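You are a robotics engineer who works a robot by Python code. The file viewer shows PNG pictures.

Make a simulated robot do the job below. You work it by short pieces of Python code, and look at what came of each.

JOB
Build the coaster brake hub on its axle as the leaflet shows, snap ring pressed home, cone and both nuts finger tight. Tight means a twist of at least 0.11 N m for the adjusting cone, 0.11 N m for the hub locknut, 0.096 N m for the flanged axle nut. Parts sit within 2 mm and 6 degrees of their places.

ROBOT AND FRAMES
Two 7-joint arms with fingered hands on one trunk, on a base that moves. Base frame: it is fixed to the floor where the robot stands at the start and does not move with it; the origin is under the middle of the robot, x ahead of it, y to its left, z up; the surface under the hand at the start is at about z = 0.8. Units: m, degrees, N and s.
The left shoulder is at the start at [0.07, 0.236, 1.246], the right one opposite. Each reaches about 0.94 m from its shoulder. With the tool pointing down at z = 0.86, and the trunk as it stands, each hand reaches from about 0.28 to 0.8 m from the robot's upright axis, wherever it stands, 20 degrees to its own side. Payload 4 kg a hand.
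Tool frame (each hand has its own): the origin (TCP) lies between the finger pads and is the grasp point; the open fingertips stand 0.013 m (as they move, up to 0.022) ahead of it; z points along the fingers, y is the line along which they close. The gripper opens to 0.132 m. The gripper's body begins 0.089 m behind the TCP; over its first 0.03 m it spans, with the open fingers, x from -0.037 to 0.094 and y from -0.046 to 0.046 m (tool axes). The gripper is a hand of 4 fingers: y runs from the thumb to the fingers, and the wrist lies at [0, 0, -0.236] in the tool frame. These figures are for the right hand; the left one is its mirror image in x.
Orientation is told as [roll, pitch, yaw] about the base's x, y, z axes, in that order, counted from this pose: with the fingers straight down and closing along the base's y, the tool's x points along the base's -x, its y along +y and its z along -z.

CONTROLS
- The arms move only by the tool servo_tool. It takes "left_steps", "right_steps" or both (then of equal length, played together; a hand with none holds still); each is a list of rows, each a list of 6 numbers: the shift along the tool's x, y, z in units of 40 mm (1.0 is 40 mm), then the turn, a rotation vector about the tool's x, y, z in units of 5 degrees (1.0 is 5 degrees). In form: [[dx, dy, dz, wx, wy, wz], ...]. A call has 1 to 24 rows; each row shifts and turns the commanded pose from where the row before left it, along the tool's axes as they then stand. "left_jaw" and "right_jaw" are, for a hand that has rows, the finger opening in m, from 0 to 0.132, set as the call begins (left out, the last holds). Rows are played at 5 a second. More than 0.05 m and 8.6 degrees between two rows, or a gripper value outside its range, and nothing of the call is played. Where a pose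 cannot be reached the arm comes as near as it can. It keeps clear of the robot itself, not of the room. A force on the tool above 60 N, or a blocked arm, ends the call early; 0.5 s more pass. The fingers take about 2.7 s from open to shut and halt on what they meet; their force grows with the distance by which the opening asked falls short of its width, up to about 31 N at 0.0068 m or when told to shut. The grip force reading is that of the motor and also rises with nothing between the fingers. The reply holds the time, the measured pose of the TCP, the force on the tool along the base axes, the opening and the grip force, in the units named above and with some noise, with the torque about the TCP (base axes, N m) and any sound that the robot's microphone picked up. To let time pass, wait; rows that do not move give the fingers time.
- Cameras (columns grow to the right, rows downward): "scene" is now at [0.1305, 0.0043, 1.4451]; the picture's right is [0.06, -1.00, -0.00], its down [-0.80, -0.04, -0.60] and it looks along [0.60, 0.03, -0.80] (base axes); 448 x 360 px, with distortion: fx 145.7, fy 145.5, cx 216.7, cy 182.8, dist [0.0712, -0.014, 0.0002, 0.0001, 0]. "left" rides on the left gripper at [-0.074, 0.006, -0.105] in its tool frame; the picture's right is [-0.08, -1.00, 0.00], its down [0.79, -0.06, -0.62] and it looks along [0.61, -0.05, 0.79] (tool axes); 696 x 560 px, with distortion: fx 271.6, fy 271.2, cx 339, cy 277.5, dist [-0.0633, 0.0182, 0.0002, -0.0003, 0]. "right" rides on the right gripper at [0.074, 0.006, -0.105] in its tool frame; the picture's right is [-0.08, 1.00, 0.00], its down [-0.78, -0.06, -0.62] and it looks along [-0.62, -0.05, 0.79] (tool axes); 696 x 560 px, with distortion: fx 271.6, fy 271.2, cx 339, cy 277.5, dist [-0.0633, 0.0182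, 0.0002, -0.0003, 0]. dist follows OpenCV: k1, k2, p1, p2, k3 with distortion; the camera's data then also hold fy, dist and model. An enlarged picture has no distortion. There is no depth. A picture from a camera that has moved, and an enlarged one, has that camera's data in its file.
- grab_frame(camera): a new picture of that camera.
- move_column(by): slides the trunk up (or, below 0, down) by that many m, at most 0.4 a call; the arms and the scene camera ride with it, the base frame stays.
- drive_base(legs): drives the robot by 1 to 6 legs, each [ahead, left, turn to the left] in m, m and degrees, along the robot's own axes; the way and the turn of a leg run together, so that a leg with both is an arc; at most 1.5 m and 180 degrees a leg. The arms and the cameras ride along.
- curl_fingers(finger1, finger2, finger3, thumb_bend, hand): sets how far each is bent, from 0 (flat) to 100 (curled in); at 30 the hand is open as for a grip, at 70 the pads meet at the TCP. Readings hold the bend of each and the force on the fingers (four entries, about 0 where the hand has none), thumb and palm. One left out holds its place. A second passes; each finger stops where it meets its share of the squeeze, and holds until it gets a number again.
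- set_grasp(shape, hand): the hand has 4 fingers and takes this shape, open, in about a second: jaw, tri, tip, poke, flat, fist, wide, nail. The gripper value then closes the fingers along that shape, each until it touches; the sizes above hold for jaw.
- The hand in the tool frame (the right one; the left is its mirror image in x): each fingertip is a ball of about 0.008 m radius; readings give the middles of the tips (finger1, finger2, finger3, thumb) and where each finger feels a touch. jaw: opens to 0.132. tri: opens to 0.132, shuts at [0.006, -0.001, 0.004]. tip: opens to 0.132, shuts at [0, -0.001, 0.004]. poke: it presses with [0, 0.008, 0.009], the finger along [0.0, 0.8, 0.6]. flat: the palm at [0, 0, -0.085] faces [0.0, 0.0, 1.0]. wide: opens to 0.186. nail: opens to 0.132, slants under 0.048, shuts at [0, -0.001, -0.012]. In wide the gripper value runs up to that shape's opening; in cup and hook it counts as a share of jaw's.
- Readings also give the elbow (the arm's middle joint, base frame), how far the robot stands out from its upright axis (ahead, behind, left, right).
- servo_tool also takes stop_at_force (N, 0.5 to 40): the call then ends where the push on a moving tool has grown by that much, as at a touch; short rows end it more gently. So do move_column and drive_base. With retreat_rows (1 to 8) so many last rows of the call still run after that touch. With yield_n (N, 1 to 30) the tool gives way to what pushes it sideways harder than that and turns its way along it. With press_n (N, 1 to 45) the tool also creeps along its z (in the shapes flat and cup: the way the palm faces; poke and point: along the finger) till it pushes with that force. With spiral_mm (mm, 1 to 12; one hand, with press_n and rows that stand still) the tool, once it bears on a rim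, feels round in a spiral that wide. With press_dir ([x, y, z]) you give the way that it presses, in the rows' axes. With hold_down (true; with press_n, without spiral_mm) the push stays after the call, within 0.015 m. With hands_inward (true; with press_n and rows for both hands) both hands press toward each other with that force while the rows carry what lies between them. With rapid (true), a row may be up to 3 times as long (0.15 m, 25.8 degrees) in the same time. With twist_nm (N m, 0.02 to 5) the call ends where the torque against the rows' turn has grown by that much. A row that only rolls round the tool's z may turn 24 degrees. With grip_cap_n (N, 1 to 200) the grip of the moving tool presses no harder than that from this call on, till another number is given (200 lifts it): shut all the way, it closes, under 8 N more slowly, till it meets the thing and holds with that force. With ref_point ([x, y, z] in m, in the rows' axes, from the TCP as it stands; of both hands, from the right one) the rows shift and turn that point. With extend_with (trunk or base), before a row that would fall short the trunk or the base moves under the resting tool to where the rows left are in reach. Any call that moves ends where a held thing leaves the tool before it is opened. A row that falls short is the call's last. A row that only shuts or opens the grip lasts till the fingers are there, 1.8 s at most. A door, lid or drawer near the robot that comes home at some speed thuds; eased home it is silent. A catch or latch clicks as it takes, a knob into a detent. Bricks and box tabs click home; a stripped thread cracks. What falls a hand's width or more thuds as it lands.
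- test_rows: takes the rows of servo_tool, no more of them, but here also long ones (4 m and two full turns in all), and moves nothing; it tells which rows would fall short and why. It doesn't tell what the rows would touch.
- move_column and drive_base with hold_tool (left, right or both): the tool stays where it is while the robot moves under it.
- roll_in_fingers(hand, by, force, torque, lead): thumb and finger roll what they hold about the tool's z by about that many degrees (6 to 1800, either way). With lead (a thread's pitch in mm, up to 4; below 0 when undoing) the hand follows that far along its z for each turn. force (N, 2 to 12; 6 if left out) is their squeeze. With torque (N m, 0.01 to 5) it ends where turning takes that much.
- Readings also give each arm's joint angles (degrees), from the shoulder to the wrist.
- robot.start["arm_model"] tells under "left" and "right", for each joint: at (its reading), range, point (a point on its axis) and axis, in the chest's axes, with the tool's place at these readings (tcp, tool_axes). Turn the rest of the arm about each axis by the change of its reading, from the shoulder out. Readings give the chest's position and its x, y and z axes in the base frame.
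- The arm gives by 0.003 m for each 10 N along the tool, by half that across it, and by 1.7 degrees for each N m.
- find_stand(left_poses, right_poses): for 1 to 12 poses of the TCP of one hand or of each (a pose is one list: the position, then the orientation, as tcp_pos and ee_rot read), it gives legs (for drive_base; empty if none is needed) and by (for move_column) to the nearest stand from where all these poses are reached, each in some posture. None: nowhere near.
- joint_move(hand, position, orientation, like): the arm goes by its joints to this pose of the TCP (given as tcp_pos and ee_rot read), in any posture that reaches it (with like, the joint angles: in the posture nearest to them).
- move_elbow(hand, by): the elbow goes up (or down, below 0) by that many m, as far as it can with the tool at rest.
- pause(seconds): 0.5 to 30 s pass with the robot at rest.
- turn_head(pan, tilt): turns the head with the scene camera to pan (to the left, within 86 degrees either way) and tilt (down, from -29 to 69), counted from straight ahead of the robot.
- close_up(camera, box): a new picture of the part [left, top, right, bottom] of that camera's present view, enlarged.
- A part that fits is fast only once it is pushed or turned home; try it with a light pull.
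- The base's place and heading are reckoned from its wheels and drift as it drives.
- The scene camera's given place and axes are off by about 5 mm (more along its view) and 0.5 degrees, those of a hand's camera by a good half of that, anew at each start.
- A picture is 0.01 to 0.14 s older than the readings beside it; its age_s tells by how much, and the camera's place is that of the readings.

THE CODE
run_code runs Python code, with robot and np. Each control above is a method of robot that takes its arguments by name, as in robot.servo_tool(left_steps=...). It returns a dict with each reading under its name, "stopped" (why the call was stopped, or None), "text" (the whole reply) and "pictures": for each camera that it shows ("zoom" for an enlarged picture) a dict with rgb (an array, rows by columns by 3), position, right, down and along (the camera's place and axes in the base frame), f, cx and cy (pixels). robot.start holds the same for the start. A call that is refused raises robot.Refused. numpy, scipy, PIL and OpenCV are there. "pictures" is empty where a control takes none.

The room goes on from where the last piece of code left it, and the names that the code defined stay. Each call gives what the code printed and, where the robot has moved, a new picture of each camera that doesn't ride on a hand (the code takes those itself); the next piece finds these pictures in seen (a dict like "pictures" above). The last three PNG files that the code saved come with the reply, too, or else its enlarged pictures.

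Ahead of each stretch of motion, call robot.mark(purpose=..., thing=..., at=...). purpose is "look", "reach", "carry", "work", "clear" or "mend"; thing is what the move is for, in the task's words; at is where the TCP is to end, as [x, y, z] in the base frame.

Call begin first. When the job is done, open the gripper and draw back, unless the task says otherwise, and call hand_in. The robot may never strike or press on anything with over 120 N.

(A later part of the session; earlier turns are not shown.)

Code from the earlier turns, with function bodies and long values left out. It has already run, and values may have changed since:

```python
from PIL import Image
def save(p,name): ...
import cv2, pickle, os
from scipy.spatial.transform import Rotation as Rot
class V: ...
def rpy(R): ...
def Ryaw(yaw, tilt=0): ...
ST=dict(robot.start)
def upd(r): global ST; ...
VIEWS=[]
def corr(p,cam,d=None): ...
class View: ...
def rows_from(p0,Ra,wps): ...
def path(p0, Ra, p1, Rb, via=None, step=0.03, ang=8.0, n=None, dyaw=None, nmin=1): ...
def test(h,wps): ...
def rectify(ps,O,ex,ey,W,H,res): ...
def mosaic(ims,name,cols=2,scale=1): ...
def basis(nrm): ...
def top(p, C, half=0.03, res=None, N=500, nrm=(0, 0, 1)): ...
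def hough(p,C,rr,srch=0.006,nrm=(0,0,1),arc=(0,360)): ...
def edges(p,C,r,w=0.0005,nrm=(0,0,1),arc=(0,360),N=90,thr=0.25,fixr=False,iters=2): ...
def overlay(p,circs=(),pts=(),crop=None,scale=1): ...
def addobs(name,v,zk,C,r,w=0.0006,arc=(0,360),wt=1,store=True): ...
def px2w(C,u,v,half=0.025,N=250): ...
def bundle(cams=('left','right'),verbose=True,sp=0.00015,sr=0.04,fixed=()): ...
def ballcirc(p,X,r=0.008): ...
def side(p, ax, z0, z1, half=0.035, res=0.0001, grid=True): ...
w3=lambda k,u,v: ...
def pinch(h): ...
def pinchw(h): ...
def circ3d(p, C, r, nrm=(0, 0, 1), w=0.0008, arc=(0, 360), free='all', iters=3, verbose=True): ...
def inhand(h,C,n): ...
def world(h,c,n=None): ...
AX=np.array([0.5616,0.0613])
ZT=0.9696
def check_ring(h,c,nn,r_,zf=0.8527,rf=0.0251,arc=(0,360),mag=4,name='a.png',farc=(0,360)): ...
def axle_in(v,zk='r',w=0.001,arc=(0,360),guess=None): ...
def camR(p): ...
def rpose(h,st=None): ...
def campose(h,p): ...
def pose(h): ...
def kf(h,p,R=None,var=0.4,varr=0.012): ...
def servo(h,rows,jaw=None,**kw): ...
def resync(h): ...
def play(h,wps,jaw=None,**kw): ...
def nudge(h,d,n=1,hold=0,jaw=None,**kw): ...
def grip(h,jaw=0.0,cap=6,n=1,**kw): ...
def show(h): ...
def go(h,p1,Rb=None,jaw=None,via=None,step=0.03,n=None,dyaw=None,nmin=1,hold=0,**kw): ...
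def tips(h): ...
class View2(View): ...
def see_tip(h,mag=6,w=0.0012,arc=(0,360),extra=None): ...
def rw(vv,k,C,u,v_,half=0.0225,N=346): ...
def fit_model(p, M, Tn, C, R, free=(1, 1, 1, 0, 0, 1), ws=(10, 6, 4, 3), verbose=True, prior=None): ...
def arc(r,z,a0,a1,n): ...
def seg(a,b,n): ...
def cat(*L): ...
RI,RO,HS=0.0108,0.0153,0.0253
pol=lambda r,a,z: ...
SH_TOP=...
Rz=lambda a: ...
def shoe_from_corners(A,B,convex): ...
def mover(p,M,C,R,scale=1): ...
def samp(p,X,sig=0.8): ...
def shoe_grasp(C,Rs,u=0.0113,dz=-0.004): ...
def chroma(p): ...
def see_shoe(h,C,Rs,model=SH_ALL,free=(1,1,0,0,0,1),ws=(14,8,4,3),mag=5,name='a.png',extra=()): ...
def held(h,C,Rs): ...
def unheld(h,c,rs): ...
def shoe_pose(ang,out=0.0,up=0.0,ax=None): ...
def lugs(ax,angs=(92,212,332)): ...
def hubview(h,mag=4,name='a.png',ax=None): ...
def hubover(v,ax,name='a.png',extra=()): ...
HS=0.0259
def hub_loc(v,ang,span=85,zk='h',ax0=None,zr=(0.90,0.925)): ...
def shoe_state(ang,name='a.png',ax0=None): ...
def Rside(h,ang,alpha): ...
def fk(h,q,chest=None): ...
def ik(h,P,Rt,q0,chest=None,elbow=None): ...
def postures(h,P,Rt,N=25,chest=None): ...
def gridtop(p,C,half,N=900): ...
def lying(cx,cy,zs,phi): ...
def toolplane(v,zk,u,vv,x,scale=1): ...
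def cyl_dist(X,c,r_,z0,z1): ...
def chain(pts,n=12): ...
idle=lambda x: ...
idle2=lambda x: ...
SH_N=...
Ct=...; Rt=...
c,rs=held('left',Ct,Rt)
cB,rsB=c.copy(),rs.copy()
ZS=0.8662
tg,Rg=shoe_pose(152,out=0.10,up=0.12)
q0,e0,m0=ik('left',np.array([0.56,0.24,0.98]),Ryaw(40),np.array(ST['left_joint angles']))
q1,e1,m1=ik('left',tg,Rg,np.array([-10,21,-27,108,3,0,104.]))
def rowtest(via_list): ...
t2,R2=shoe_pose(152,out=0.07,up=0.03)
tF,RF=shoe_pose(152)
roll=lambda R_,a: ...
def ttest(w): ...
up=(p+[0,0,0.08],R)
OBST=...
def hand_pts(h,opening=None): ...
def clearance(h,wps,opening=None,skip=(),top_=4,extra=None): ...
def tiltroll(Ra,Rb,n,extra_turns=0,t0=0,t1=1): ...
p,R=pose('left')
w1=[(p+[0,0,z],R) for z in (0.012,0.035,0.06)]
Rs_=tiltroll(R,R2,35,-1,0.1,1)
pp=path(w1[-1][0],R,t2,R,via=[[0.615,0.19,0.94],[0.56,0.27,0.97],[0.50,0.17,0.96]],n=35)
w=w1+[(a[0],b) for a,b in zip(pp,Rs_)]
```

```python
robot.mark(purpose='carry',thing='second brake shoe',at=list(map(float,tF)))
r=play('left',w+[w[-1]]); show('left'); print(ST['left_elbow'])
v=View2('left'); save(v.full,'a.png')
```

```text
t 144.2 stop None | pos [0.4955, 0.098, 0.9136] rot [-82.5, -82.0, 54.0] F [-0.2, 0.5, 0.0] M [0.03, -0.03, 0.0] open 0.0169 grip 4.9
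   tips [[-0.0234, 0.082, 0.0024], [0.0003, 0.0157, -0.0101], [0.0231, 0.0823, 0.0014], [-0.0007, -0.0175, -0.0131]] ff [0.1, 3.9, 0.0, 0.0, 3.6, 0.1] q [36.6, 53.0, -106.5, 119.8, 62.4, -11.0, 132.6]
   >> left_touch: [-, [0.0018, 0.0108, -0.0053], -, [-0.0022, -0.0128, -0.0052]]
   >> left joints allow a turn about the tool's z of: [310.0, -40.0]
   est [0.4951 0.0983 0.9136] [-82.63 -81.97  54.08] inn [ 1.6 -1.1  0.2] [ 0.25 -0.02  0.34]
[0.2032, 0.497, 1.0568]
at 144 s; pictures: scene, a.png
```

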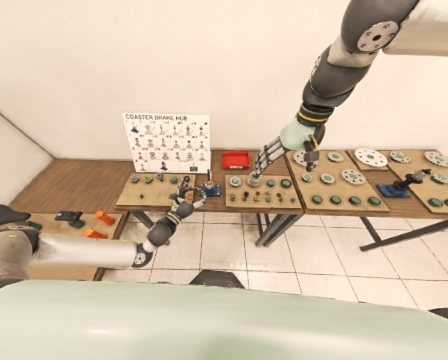

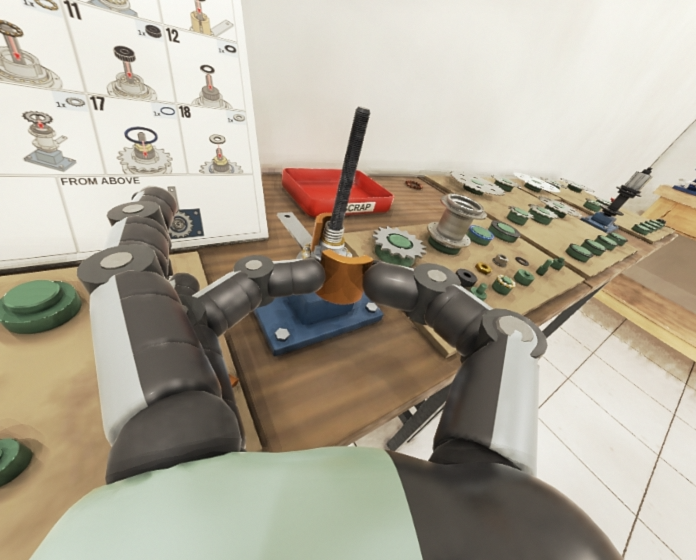

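```python
def fit_held_side(v,c,rs,ws=(10,6,4,3),zk='s',mag=6,h='left',free=(1,1,1,1,1,1)):
    C,Rs=unheld(h,c,rs)
    if zk not in v.z: v.at(zk,C+Rs@np.array([0.012,0,-0.012]),mag)
    C,Rs=fit_model(chroma(v.c(zk)),*SH_N,C,Rs,free=free,ws=ws); c_,rs_=held(h,C,Rs); print('  in hand',c_*1000,'u',rs_[:,0],'a',rs_[:,2]); return C,Rs
C1,R1=fit_held_side(v,c,rs,ws=(16,10,6,4,3))
v.at('h',np.r_[AX,0.885],6); v.at('t',np.r_[AX,ZT-0.01],6)
Ct,nt=circ3d(v.c('t'),np.r_[AX,ZT],0.0035,w=0.002,free='pos')
q=v.c('h'); q2=dict(q); q2['rgb']=mover(q,SH_TOP[0],np.r_[AX,ZS+HS],Rz(32))
mosaic([mover(v.c('s'),SH_N[0],C1,R1),overlay(q2,[(np.r_[AX,0.8805],0.00925),(np.r_[AX,0.8617],0.021)]),overlay(v.c('t'),[(np.r_[AX,ZT],0.0035)])],'a.png')
```

```text
C [0.498  0.0954 0.9231] rpy [  2.4   3.4 150.5] med px 0.26 86 / 86
  in hand [-9.6761 -2.7042  4.0452] u [ 0.0742  0.026  -0.9969] a [-0.9925 -0.095  -0.0763]
C [0.5404 0.0758 0.9724] n [-0.  0.  1.] tilt 0.0 med 0.175 76
at 144 s; pictures: a.png
```

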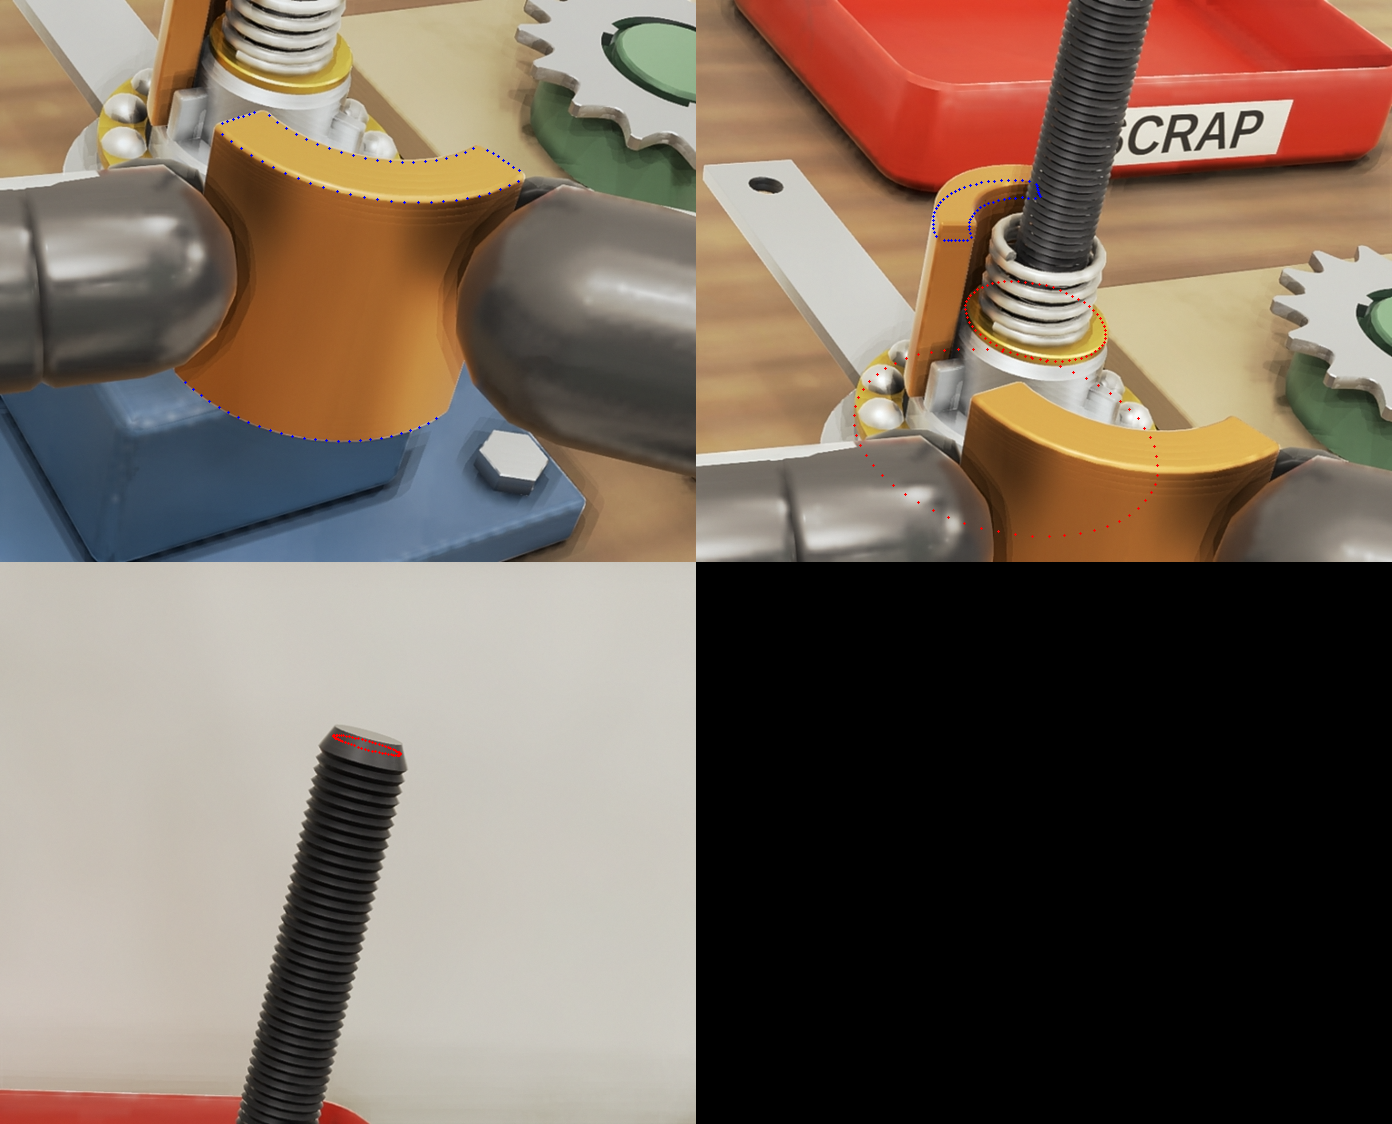

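```python
vPrev=[x for x in VIEWS if x.cam=='left' and 'B' in x.z][-1]
def camcrop(p,x0,y0,half,N=700):
    xs=(np.arange(N)-N/2)*2*half/N; U=(x0+xs)[None,:]*p['f']+p['cx']+0*xs[:,None]; W=(y0+xs)[:,None]*p['f']+p['cy']+0*xs[None,:]
    return cv2.remap(np.ascontiguousarray(p['rgb']),U.astype(np.float32),W.astype(np.float32),cv2.INTER_CUBIC)
a=camcrop(vPrev.z['B'],0.02,0.0,0.15); b=camcrop(v.z['s'],0.02,0.0,0.15)
e=cv2.Canny(cv2.GaussianBlur(a,(5,5),1),30,70); b2=b.copy(); b2[e>0]=(0,0,255)
mosaic([a,b2],'a.png')
for q,nm in ((v.c('s'),'lum'),(chroma(v.c('s')),'chr')):
    Cx,Rx=fit_model(q,*SH_N,C1,R1,free=(1,1,1,1,1,1),ws=(5,4,3),verbose=False); c_,rs_=held('left',Cx,Rx); print(nm,c_*1000,rs_[:,0],rs_[:,2])
```

```text
lum [-10.0909  -2.6722   3.5181] [ 0.0765  0.0348 -0.9965] [-0.9924 -0.0934 -0.0795]
chr [-9.6933 -2.7004  4.0231] [ 0.0743  0.0261 -0.9969] [-0.9925 -0.095  -0.0765]
at 144 s; pictures: a.png
```

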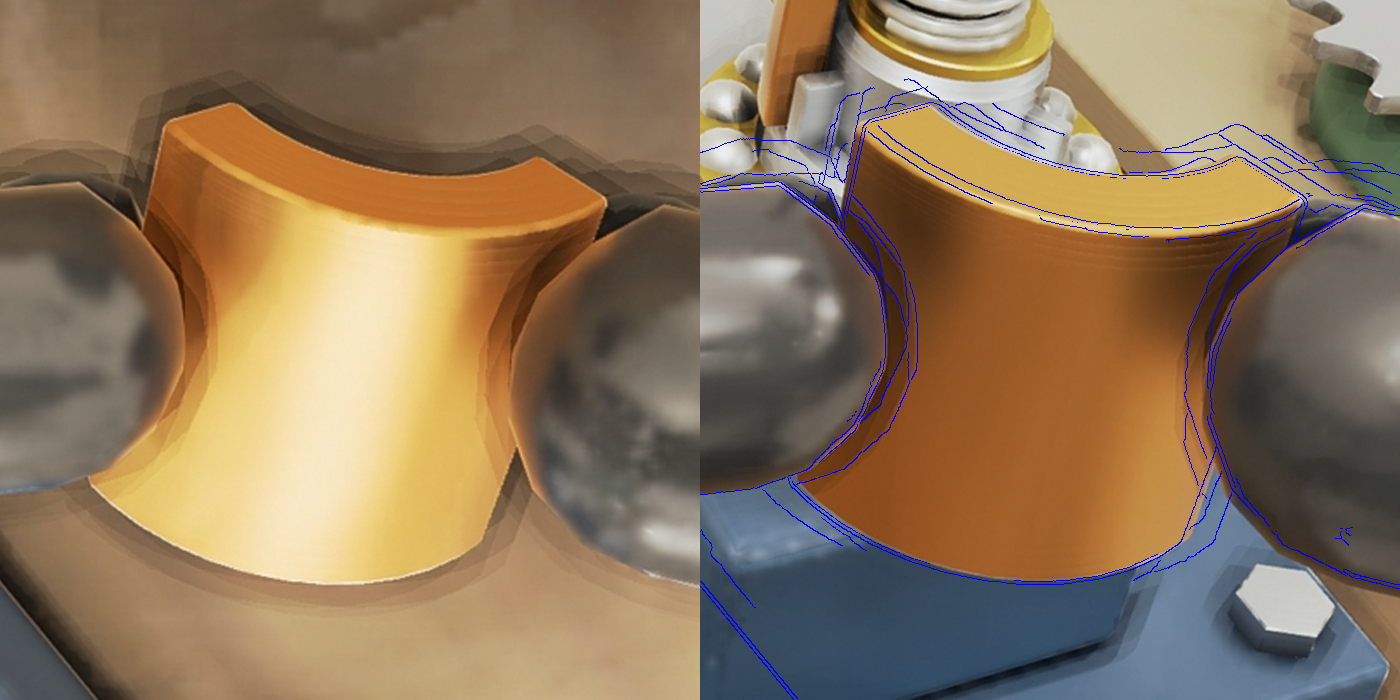

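```python
def shoe_sil(ri,ro,half,H):
    return cat(arc(ri,0,-half+4,half-4,24),seg(pol(ri+.0005,half,0),pol(ro-.0007,half,0),8),seg(pol(ri+.0005,-half,0),pol(ro-.0007,-half,0),8),
               arc(ro,-H,-half+6,half-6,28),seg(pol(ro,half,-.001),pol(ro,half,-.0045),4),seg(pol(ro,-half,-.001),pol(ro,-half,-.003),3))
vTab=[x for x in VIEWS if x.cam=='left' and 'B' in x.z][-2]
for (ri,ro,half,H) in ((0.0107,0.0154,50,0.0259),(0.0107,0.0154,50,0.0253),(0.0107,0.0154,49.3,0.0256)):
    M=shoe_sil(ri,ro,half,H); print(ri,ro,half,H)
    for vv,zk,(c_,rs_),nm in ((vTab,'B',(np.array([-0.0085,-0.0035,0.005]),cv2.Rodrigues(np.array([0,0,0.09]))[0]@rsB),'table'),(vPrev,'B',(cB,rsB),'lift'),(v,'s',held('left',C1,R1),'now')):
        Cx,Rx=fit_model(vv.c(zk),*M,vv.P+vv.R@c_,vv.R@rs_,free=(1,1,1,1,1,1),ws=(14,8,5,3),verbose=False)
        print('  ',nm,(vv.R.T@(Cx-vv.P)*1000).round(1),'u',(vv.R.T@Rx)[:,0].round(3),'a',(vv.R.T@Rx)[:,2].round(3),'world u',Rx[:,0].round(3),'z',Cx[2].round(4))
        if nm=='table' and H==0.0256: im1=mover(vv.c(zk),M[0],Cx,Rx)
mosaic([im1,mover(v.c('s'),M[0],Cx,Rx)],'a.png')
```

```text
0.0107 0.0154 50 0.0259
   table [-8.  -3.7  5.3] u [ 0.013  0.015 -1.   ] a [-0.976 -0.219 -0.016] world u [ 0.038 -0.042  0.998] z 0.7935
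   lift [-8.7 -2.9  5.2] u [ 0.038 -0.004 -0.999] a [-0.99  -0.133 -0.037] world u [ 0.023 -0.056  0.998] z 0.8084
   now [-9.  -2.7  5. ] u [ 0.06   0.031 -0.998] a [-0.994 -0.094 -0.062] world u [-0.866  0.498 -0.045] z 0.9224
0.0107 0.0154 50 0.0253
   table [-8.2 -3.5  4.8] u [-0.005 -0.002 -1.   ] a [-0.974 -0.225  0.005] world u [ 0.061 -0.035  0.997] z 0.794
   lift [-8.7 -2.8  4.9] u [ 0.017 -0.016 -1.   ] a [-0.99  -0.139 -0.015] world u [ 0.045 -0.044  0.998] z 0.8087
   now [-9.3 -2.6  4.3] u [ 0.044  0.026 -0.999] a [-0.994 -0.096 -0.046] world u [-0.868  0.496 -0.029] z 0.9227
0.0107 0.0154 49.3 0.0256
   table [-9.  -3.6  3.9] u [ 0.018  0.015 -1.   ] a [-0.975 -0.219 -0.021] world u [ 0.035 -0.047  0.998] z 0.7948
   lift [-9.7 -2.8  3.9] u [ 0.044 -0.003 -0.999] a [-0.99  -0.134 -0.043] world u [ 0.02  -0.061  0.998] z 0.8097
   now [-10.3  -2.6   3.2] u [ 0.072  0.034 -0.997] a [-0.993 -0.092 -0.074] world u [-0.865  0.499 -0.057] z 0.9237
at 144 s; pictures: a.png
```

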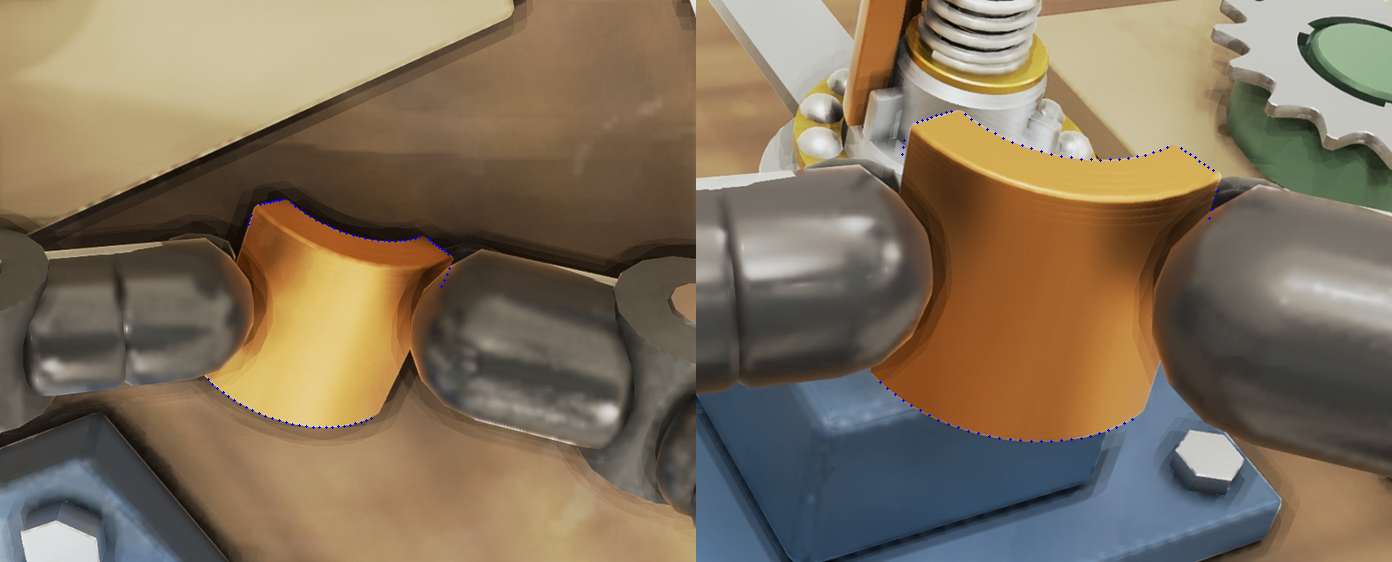

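```python
SIL=shoe_sil(0.0107,0.0154,50,0.0259); ZS=0.8672
Cx,Rx=fit_model(v.c('s'),*SIL,C1,R1,free=(1,1,1,1,1,1),ws=(8,5,3)); c,rs=held('left',Cx,Rx)
ws=[shoe_pose(152,out=o,up=u_) for o,u_ in ((0.058,0.024),(0.04,0.014),(0.024,0.007),(0.014,0.0045),(0.010,0.004),(0.010,0.004))]
clearance('left',ws)
r=play('left',ws); show('left')
def side_state(h,ang,C0=None,name='a.png'):
    v=View2(h); v.at('s',np.r_[AX,0.879]+Rz(ang)[:,0]*0.008,4.5); q=v.c('s'); v.at('t',np.r_[AX,ZT-0.01],6)
    Cx,Rx=fit_model(q,*SIL,*unheld(h,c,rs),free=(1,1,1,1,1,1),ws=(8,5,3)); c_,rs_=held(h,Cx,Rx); print('  in hand',c_*1000,'u',rs_[:,0],'a',rs_[:,2])
    return v,Cx,Rx
def side_over(v,H0,Cx,Rx,name='a.png'):
    q=v.c('s'); q2=dict(q); q2['rgb']=mover(q,SIL[0],Cx,Rx); q2['rgb']=mover(q2,SH_TOP[0],H0+[0,0,ZS+HS],Rz(32))
    a=overlay(q2,[(H0+[0,0,0.8805],0.00925),(H0+[0,0,0.8617],0.021),(H0+[0,0,0.854],0.025),(H0+[0,0,0.8662],0.014)],scale=1.8)
    Image.fromarray(a).save(name); save({'rgb':overlay(v.c('t'),[(H0+[0,0,ZT],0.0035)])},'b.png')
v,Cx,Rx=side_state('left',152); side_over(v,np.r_[AX,0],Cx,Rx)
```

```text
C [0.4987 0.0949 0.9225] rpy [  2.5   2.7 150. ] med px 0.37 75 / 75
clear: [('shoes', np.float64(6.9), 4, 'ttip'), ('flange', np.float64(15.8), 4, 'ftip'), ('axle', np.float64(17.7), 4, 'ttip'), ('block', np.float64(32.2), 4, 'finger')]
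t 145.6 stop None | pos [0.5471, 0.0687, 0.8881] rot [-55.9, -83.5, 29.7] F [1.4, -0.2, -1.0] M [0.01, -0.01, -0.01] open 0.0169 grip 5.1
   tips [[-0.0234, 0.082, 0.0024], [0.0003, 0.0157, -0.0101], [0.0231, 0.0823, 0.0014], [-0.0007, -0.0175, -0.0131]] ff [0.0, 3.8, 0.0, 0.1, 3.7, 0.1] q [39.4, 44.9, -103.4, 110.5, 58.4, -18.4, 134.7]
   >> left_touch: [-, [0.0021, 0.0106, -0.005], -, [-0.0029, -0.0126, -0.0045]]
   >> left joints allow a turn about the tool's z of: [310.0, -40.0]
   est [0.5481 0.0696 0.8881] [-55.84 -83.49  29.57] inn [-1.6 -1.4 -0. ] [-0.   -0.02  0.12]
C [0.5525 0.0651 0.8972] rpy [ -0.4  -0.2 152.4] med px 0.52 75 / 75
  in hand [-8.9513 -2.6993  5.1483] u [ 0.0579  0.0248 -0.998 ] a [-0.9932 -0.0996 -0.0601]
at 146 s; pictures: scene, a.png, b.png
```

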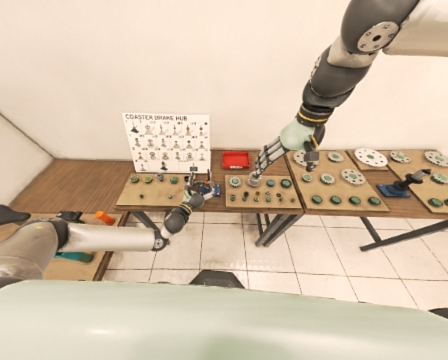

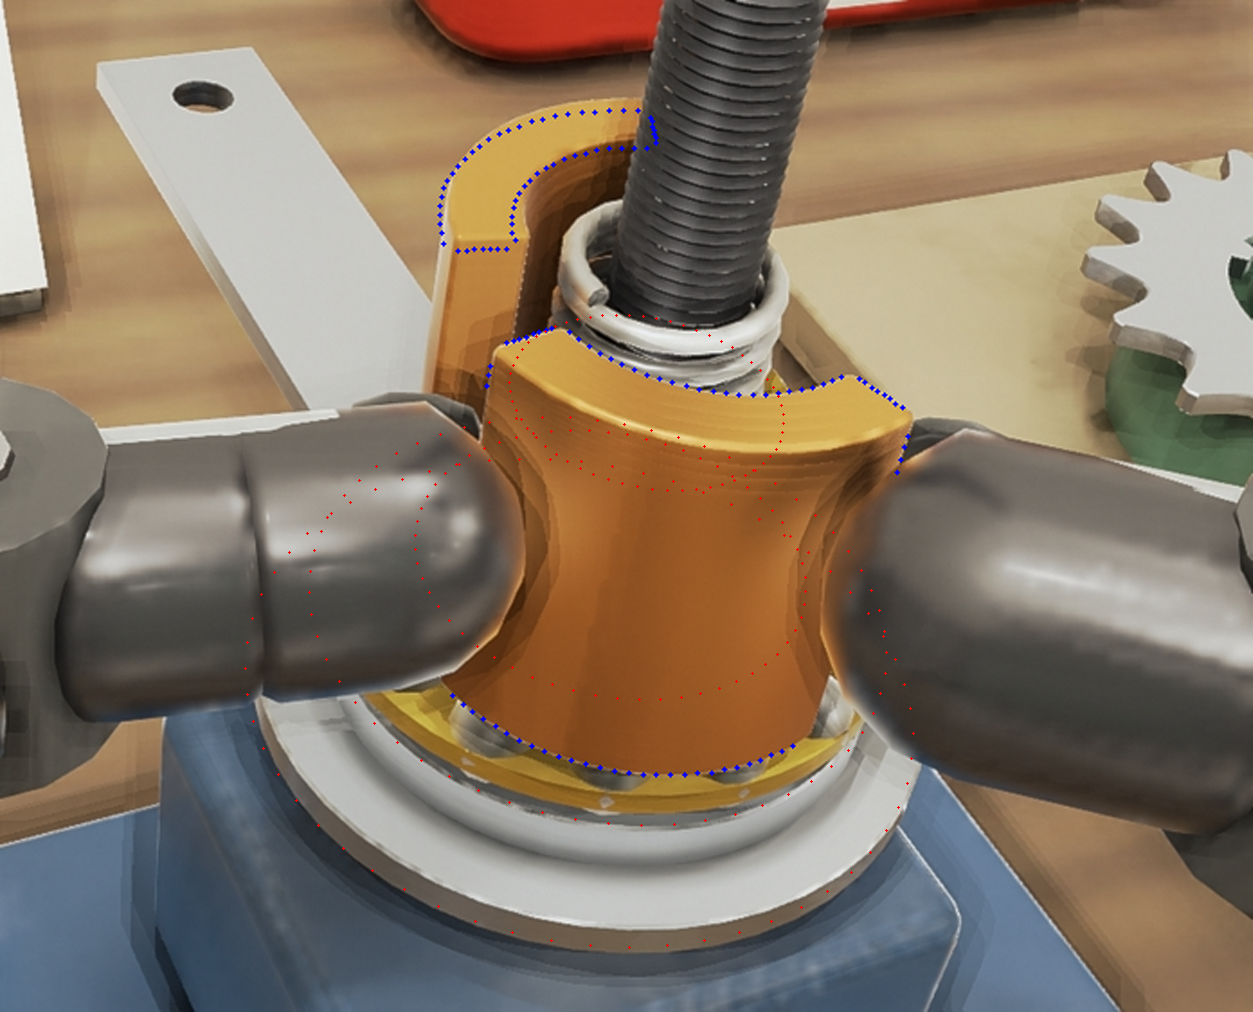

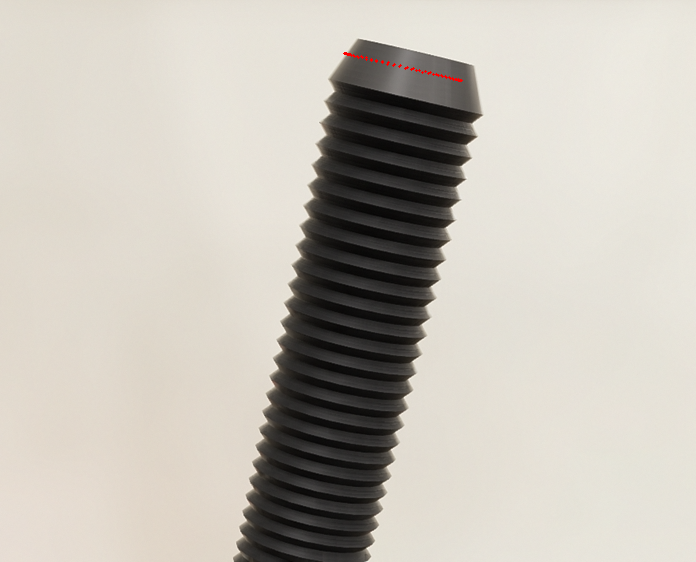

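```python
def axle_sil(q,ax,z0,z1,n=16,ra=0.0045):
    d=np.r_[ax-q['position'][:2],0]; L=np.linalg.norm(d); d/=L; e=np.cross(d,[0,0,1])
    return [seg(s*e*ra*np.sqrt(1-(ra/L)**2)-d*ra*ra/L+[0,0,z0],s*e*ra*np.sqrt(1-(ra/L)**2)-d*ra*ra/L+[0,0,z1],n) for s in (-1,1)]
def tip_z(v,ax):
    q=v.c('t'); d=np.r_[ax-q['position'][:2],0]; d/=np.linalg.norm(d); ang=np.degrees(np.arctan2(d[1],d[0]))
    far=q['position'][2]>ZT
    C,_=fit_model(q,*arc(0.0035,ZT,ang-50+(0 if far else 180),ang+50+(0 if far else 180),20),np.r_[ax,0.0005],np.eye(3),free=(0,0,1,0,0,0),ws=(25,10,4),verbose=False); return C[2]
def hub_side(v,ang,ax0,zf=0.8548,verbose=True):
    ax=np.array(ax0,float); q=v.c('s')
    for it in range(2):
        dz=tip_z(v,ax)
        M=cat(arc(0.025,zf,ang-65,ang+65,40),*axle_sil(q,ax,0.897,0.915))
        C,_=fit_model(q,*M,np.r_[ax,dz],np.eye(3),free=(1,1,0,0,0,0),ws=(10,5,3) if it==0 else (4,3),verbose=verbose and it==1); ax=C[:2]
    return C
H0=hub_side(v,152,AX+Rz(152)[:2,1]*0.0006)
Cn,Rn=fit_model(chroma(v.c('s')),*cat(arc(0.0154,0,0,46,20),arc(RI,0,-5,40,14),seg(pol(RI+.0005,50,0),pol(RO-.0005,50,0),7)),H0+[0,0,ZS+HS],Rz(32),free=(1,1,1,0,0,0),ws=(6,4,3)); print('standing shoe rel. hub',(Cn-H0).round(4))
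def rel(H0,Cx,Rx,ang): 
    b=Cx-Rx[:,2]*HS; print('top rad,tan,z',(Rz(ang).T@(Cx-H0)*1000).round(2),'foot',(Rz(ang).T@(b-H0)*1000).round(2),'tilt',Rot.from_matrix(Rz(ang).T@Rx).as_euler('xyz',degrees=True).round(2))
rel(H0,Cx,Rx,152); side_over(v,H0,Cx,Rx)
```

```text
C [0.5616 0.0606 0.0008] rpy [0. 0. 0.] med px 0.06 62 / 72
C [0.563  0.0599 0.8926] rpy [ 0.  0. 32.] med px 0.19 41 / 41
standing shoe rel. hub [ 0.0014 -0.0007  0.8919]
top rad,tan,z [ 10.08   0.35 896.45] foot [ 10.16   0.19 870.56] tilt [-0.35 -0.18  0.42]
at 146 s; pictures: a.png, b.png
```

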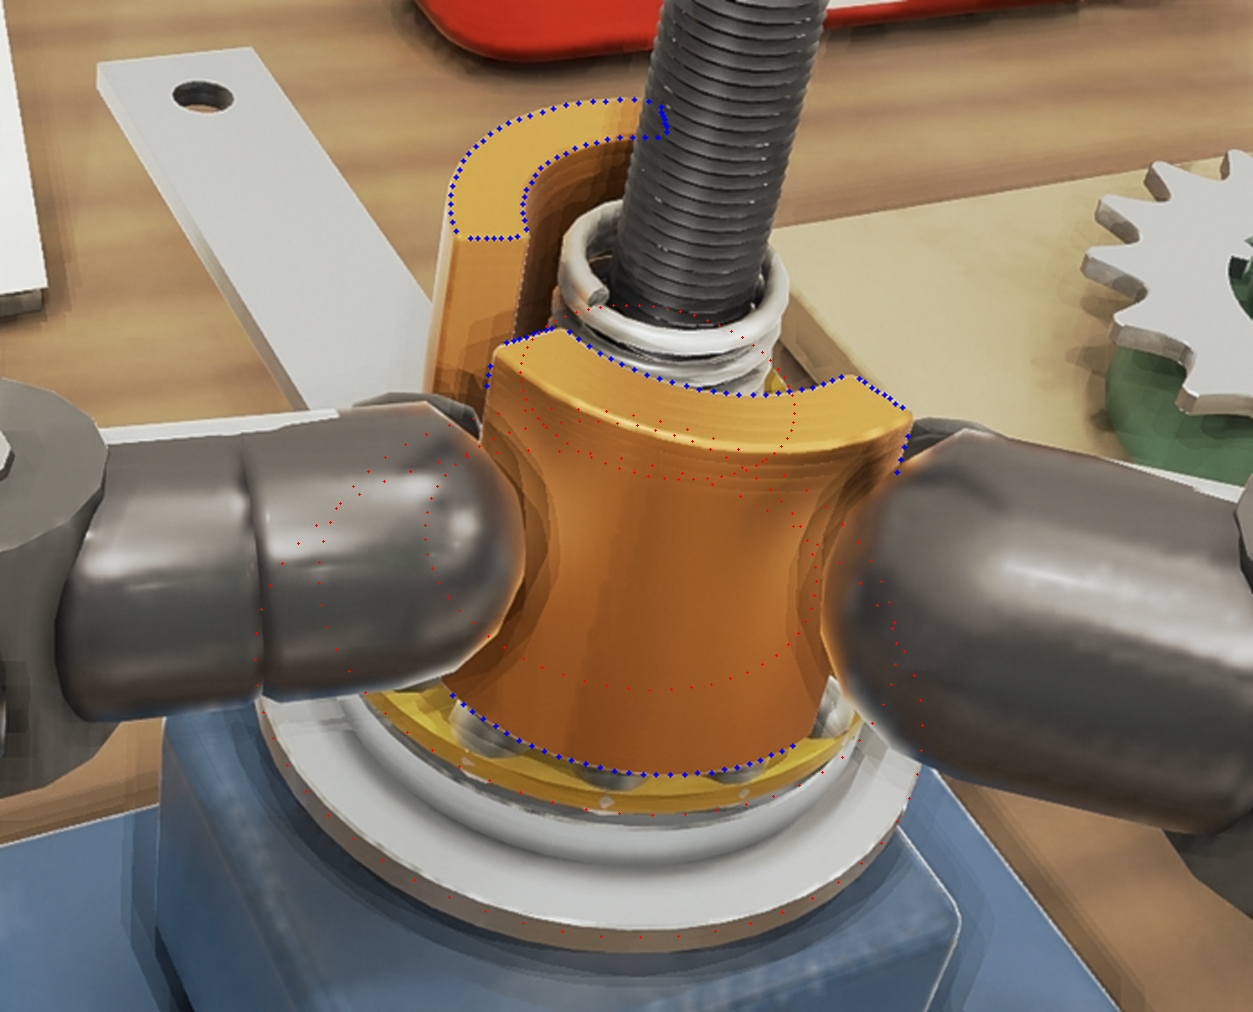

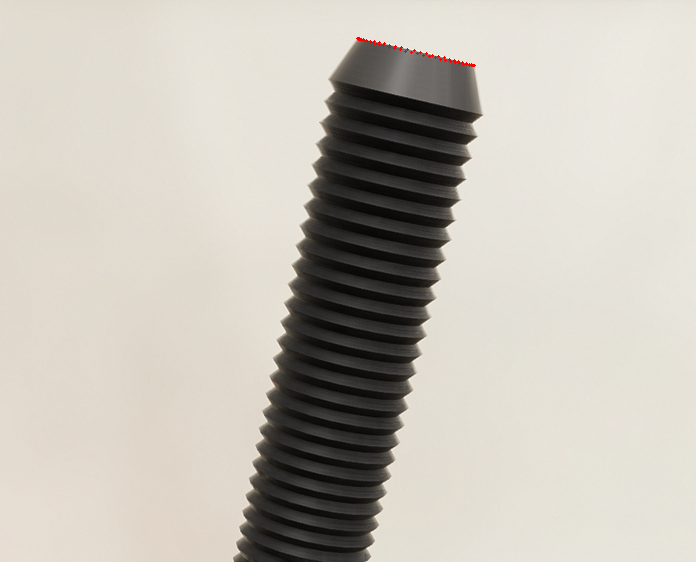

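```python
def mv(h,ang,d,steps=(1,),hold=1,Rq=None,**kw):
    p,R=pose(h); D=Rz(ang)@np.array(d)/1000; Rq=R if Rq is None else Rq
    w=[(p+D*s,Rq) for s in steps]; r=play(h,w+[w[-1]]*hold,**kw); show(h); return r
r=mv('left',152,[-8.6,-0.3,-2.3],steps=(0.4,0.75,1),stop_at_force=2)
v,Cx,Rx=side_state('left',152); H0=hub_side(v,152,H0[:2]); rel(H0,Cx,Rx,152); side_over(v,H0,Cx,Rx)
```

```text
t 146.8 stop None | pos [0.5557, 0.0656, 0.8863] rot [-55.9, -83.5, 29.7] F [-0.3, 0.5, -0.1] M [0.0, 0.03, 0.04] open 0.0169 grip 5.4
   tips [[-0.0234, 0.082, 0.0024], [0.0003, 0.0157, -0.0101], [0.0231, 0.0823, 0.0014], [-0.0007, -0.0175, -0.0131]] ff [0.0, 4.0, 0.1, 0.0, 3.7, 0.0] q [39.7, 44.0, -102.8, 109.0, 57.4, -18.6, 135.7]
   >> left_touch: [-, [0.0024, 0.0095, -0.0052], -, [-0.0027, -0.012, -0.0051]]
   >> left joints allow a turn about the tool's z of: [320.0, -40.0]
   est [0.5559 0.0655 0.8861] [-55.95 -83.52  29.68] inn [-0.3  0.1  0.2] [-0.01  0.03  0.1 ]
C [0.5602 0.0614 0.8949] rpy [ -0.7  -0.3 153.1] med px 0.42 75 / 75
  in hand [-8.9135 -2.6252  5.208 ] u [ 0.0568  0.013  -0.9983] a [-0.9926 -0.1066 -0.0579]
C [0.5613 0.0604 0.0008] rpy [0. 0. 0.] med px 0.03 60 / 72
top rad,tan,z [  1.4   -0.4  894.02] foot [  1.55  -0.73 868.12] tilt [-0.75 -0.32  1.12]
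at 147 s; pictures: scene, a.png, b.png
```

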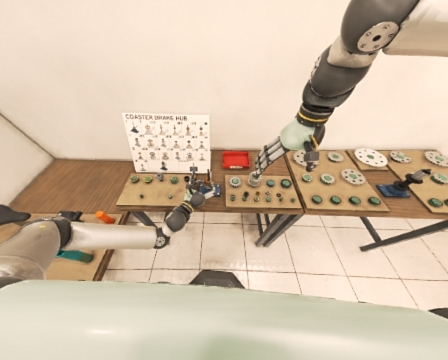

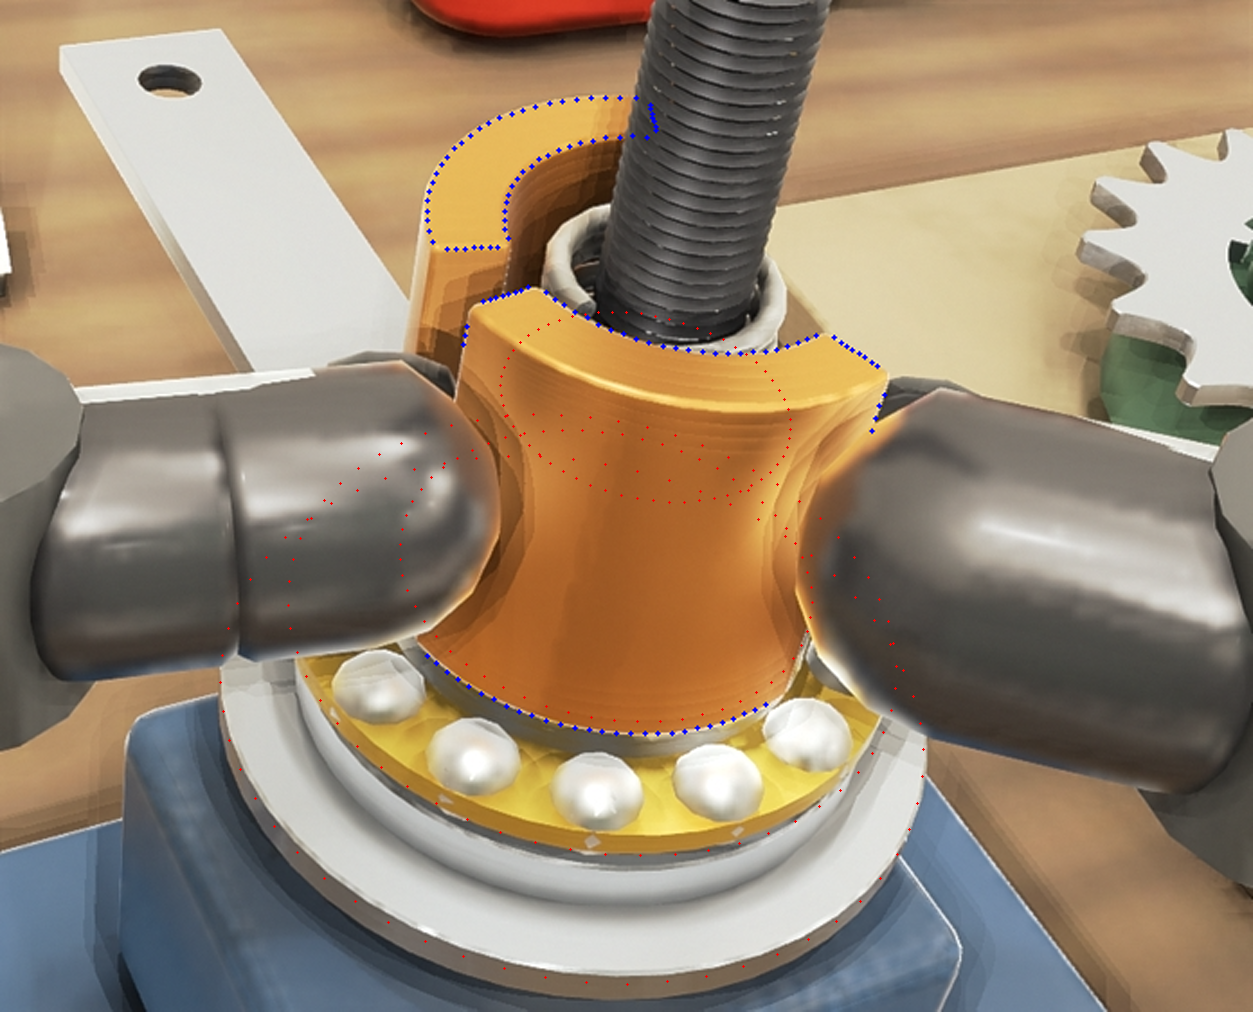

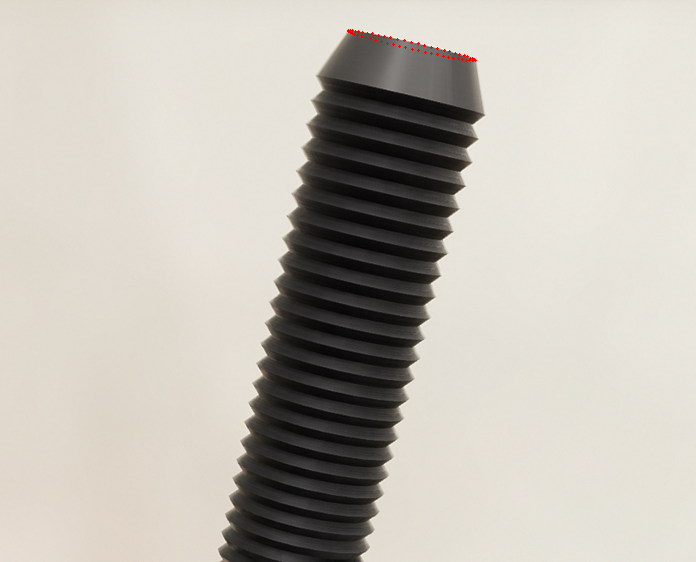

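```python
p,R=pose('left'); f=lambda d: (p+Rz(152)@np.array(d)/1000,R)
r=play('left',[f([-0.7,0.7,-0.1]),f([-1.5,0.7,-0.3]),f([-1.5,0.7,-0.9]),f([-1.5,0.7,-0.9]),f([-1.5,0.7,-0.9]),f([-1.5,0.7,-0.9])],stop_at_force=1.5); show('left')
v,Cx,Rx=side_state('left',152); H0=hub_side(v,152,H0[:2]); rel(H0,Cx,Rx,152); side_over(v,H0,Cx,Rx)
```

```text
t 148.2 stop None | pos [0.5572, 0.065, 0.8851] rot [-55.8, -83.6, 29.6] F [0.6, 0.3, -0.1] M [-0.04, 0.02, -0.01] open 0.0169 grip 5.2
   tips [[-0.0234, 0.082, 0.0024], [0.0003, 0.0157, -0.0101], [0.0231, 0.0823, 0.0014], [-0.0007, -0.0175, -0.0131]] ff [0.0, 3.8, 0.0, 0.0, 4.0, 0.0] q [39.7, 43.8, -102.7, 108.7, 57.3, -18.6, 135.8]
   >> left_touch: [-, [0.0024, 0.0099, -0.0044], -, [-0.0027, -0.0113, -0.005]]
   >> left joints allow a turn about the tool's z of: [320.0, -40.0]
   est [0.5569 0.0644 0.8852] [-55.87 -83.54  29.62] inn [ 0.3  0.7 -0.1] [ 0.05 -0.07  0.07]
C [0.5616 0.06   0.894 ] rpy [ -0.1  -0.1 152.2] med px 0.06 75 / 75
  in hand [-8.8392 -2.7399  5.4007] u [ 0.0593  0.0288 -0.9978] a [-0.9936 -0.095  -0.0618]
C [0.5615 0.0603 0.0009] rpy [0. 0. 0.] med px 0.08 58 / 72
top rad,tan,z [ -0.11   0.17 893.13] foot [ -0.08   0.13 867.23] tilt [-0.09 -0.07  0.25]
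at 148 s; pictures: scene, a.png, b.png
```

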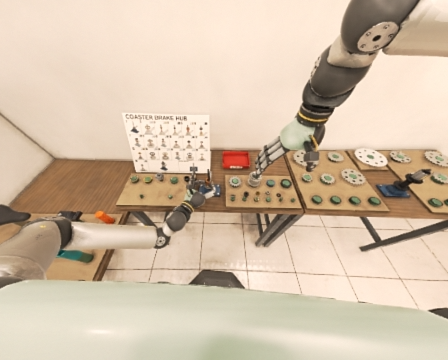

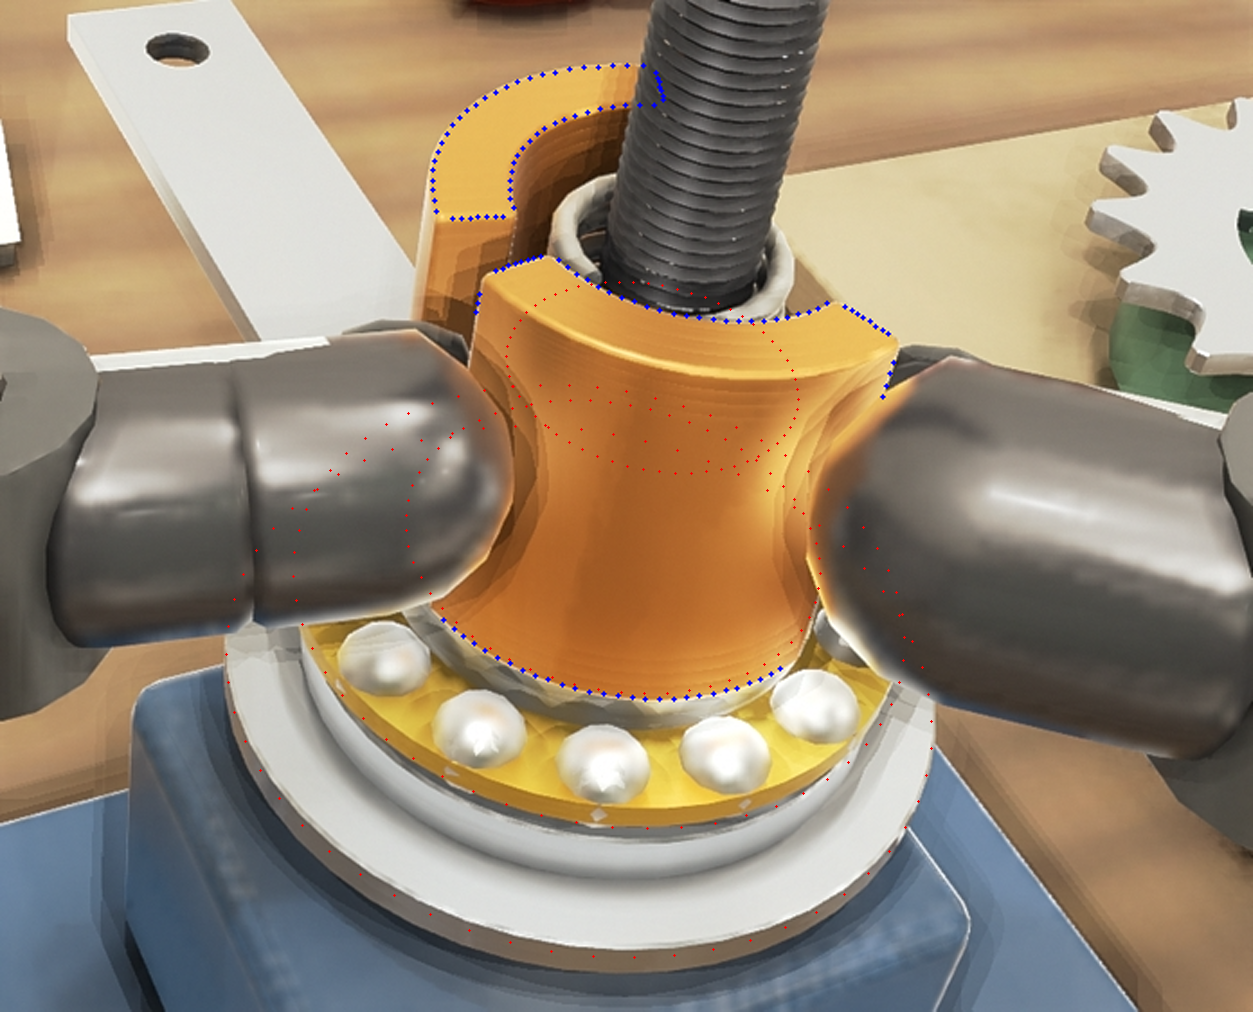

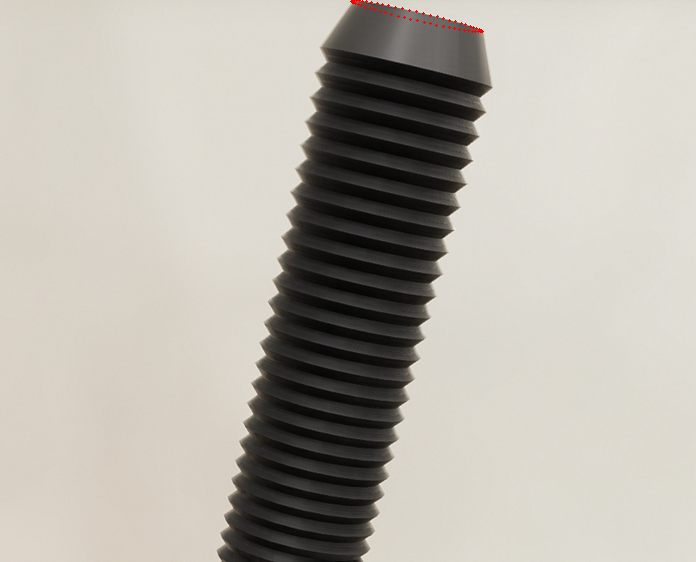

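```python
p,R=pose('left')
r=play('left',[f([-0.4,0,-0.3]),f([-0.7,0,-0.7])]+[f([-0.7,0,-0.7])]*4,stop_at_force=1.5); show('left')
v,Cx,Rx=side_state('left',152); H0=hub_side(v,152,H0[:2]); rel(H0,Cx,Rx,152); side_over(v,H0,Cx,Rx)
```

```text
t 149.5 stop stopped in row 4 (left hand): the force on the tool changed by as much as was asked; the commanded pose now lies on the row's line, as far along as the tool got | pos [0.5573, 0.065, 0.885] rot [-55.7, -83.6, 29.2] F [-0.6, 0.6, 0.4] M [0.0, 0.02, 0.0] open 0.0169 grip 4.9
   tips [[-0.0234, 0.082, 0.0024], [0.0003, 0.0157, -0.0101], [0.0231, 0.0823, 0.0014], [-0.0007, -0.0175, -0.0131]] ff [0.0, 4.0, 0.0, 0.1, 4.4, 0.0] q [39.7, 43.8, -102.6, 108.7, 57.2, -18.6, 135.8]
   >> left_touch: [-, [0.002, 0.0101, -0.0043], -, [-0.0021, -0.0117, -0.005]]
   >> left joints allow a turn about the tool's z of: [320.0, -40.0]
   >> stopped in row 4 (left hand): the force on the tool changed by as much as was asked; the commanded pose now lies on the row's line, as far along as the tool got
   est [0.5576 0.0644 0.885 ] [-55.75 -83.59  29.29] inn [-0.4  0.9  0.4] [ 0.06 -0.04 -0.24]
C [0.562  0.0601 0.8938] rpy [  0.    0.1 152.1] med px 0.08 75 / 75
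  in hand [-8.9855 -2.7055  5.2839] u [ 0.0621  0.0273 -0.9977] a [-0.9937 -0.0919 -0.0644]
C [0.562  0.0602 0.0006] rpy [0. 0. 0.] med px 0.05 58 / 72
top rad,tan,z [ -0.01   0.14 893.22] foot [ -0.05   0.15 867.32] tilt [0.02 0.09 0.15]
at 150 s; pictures: scene, a.png, b.png
```

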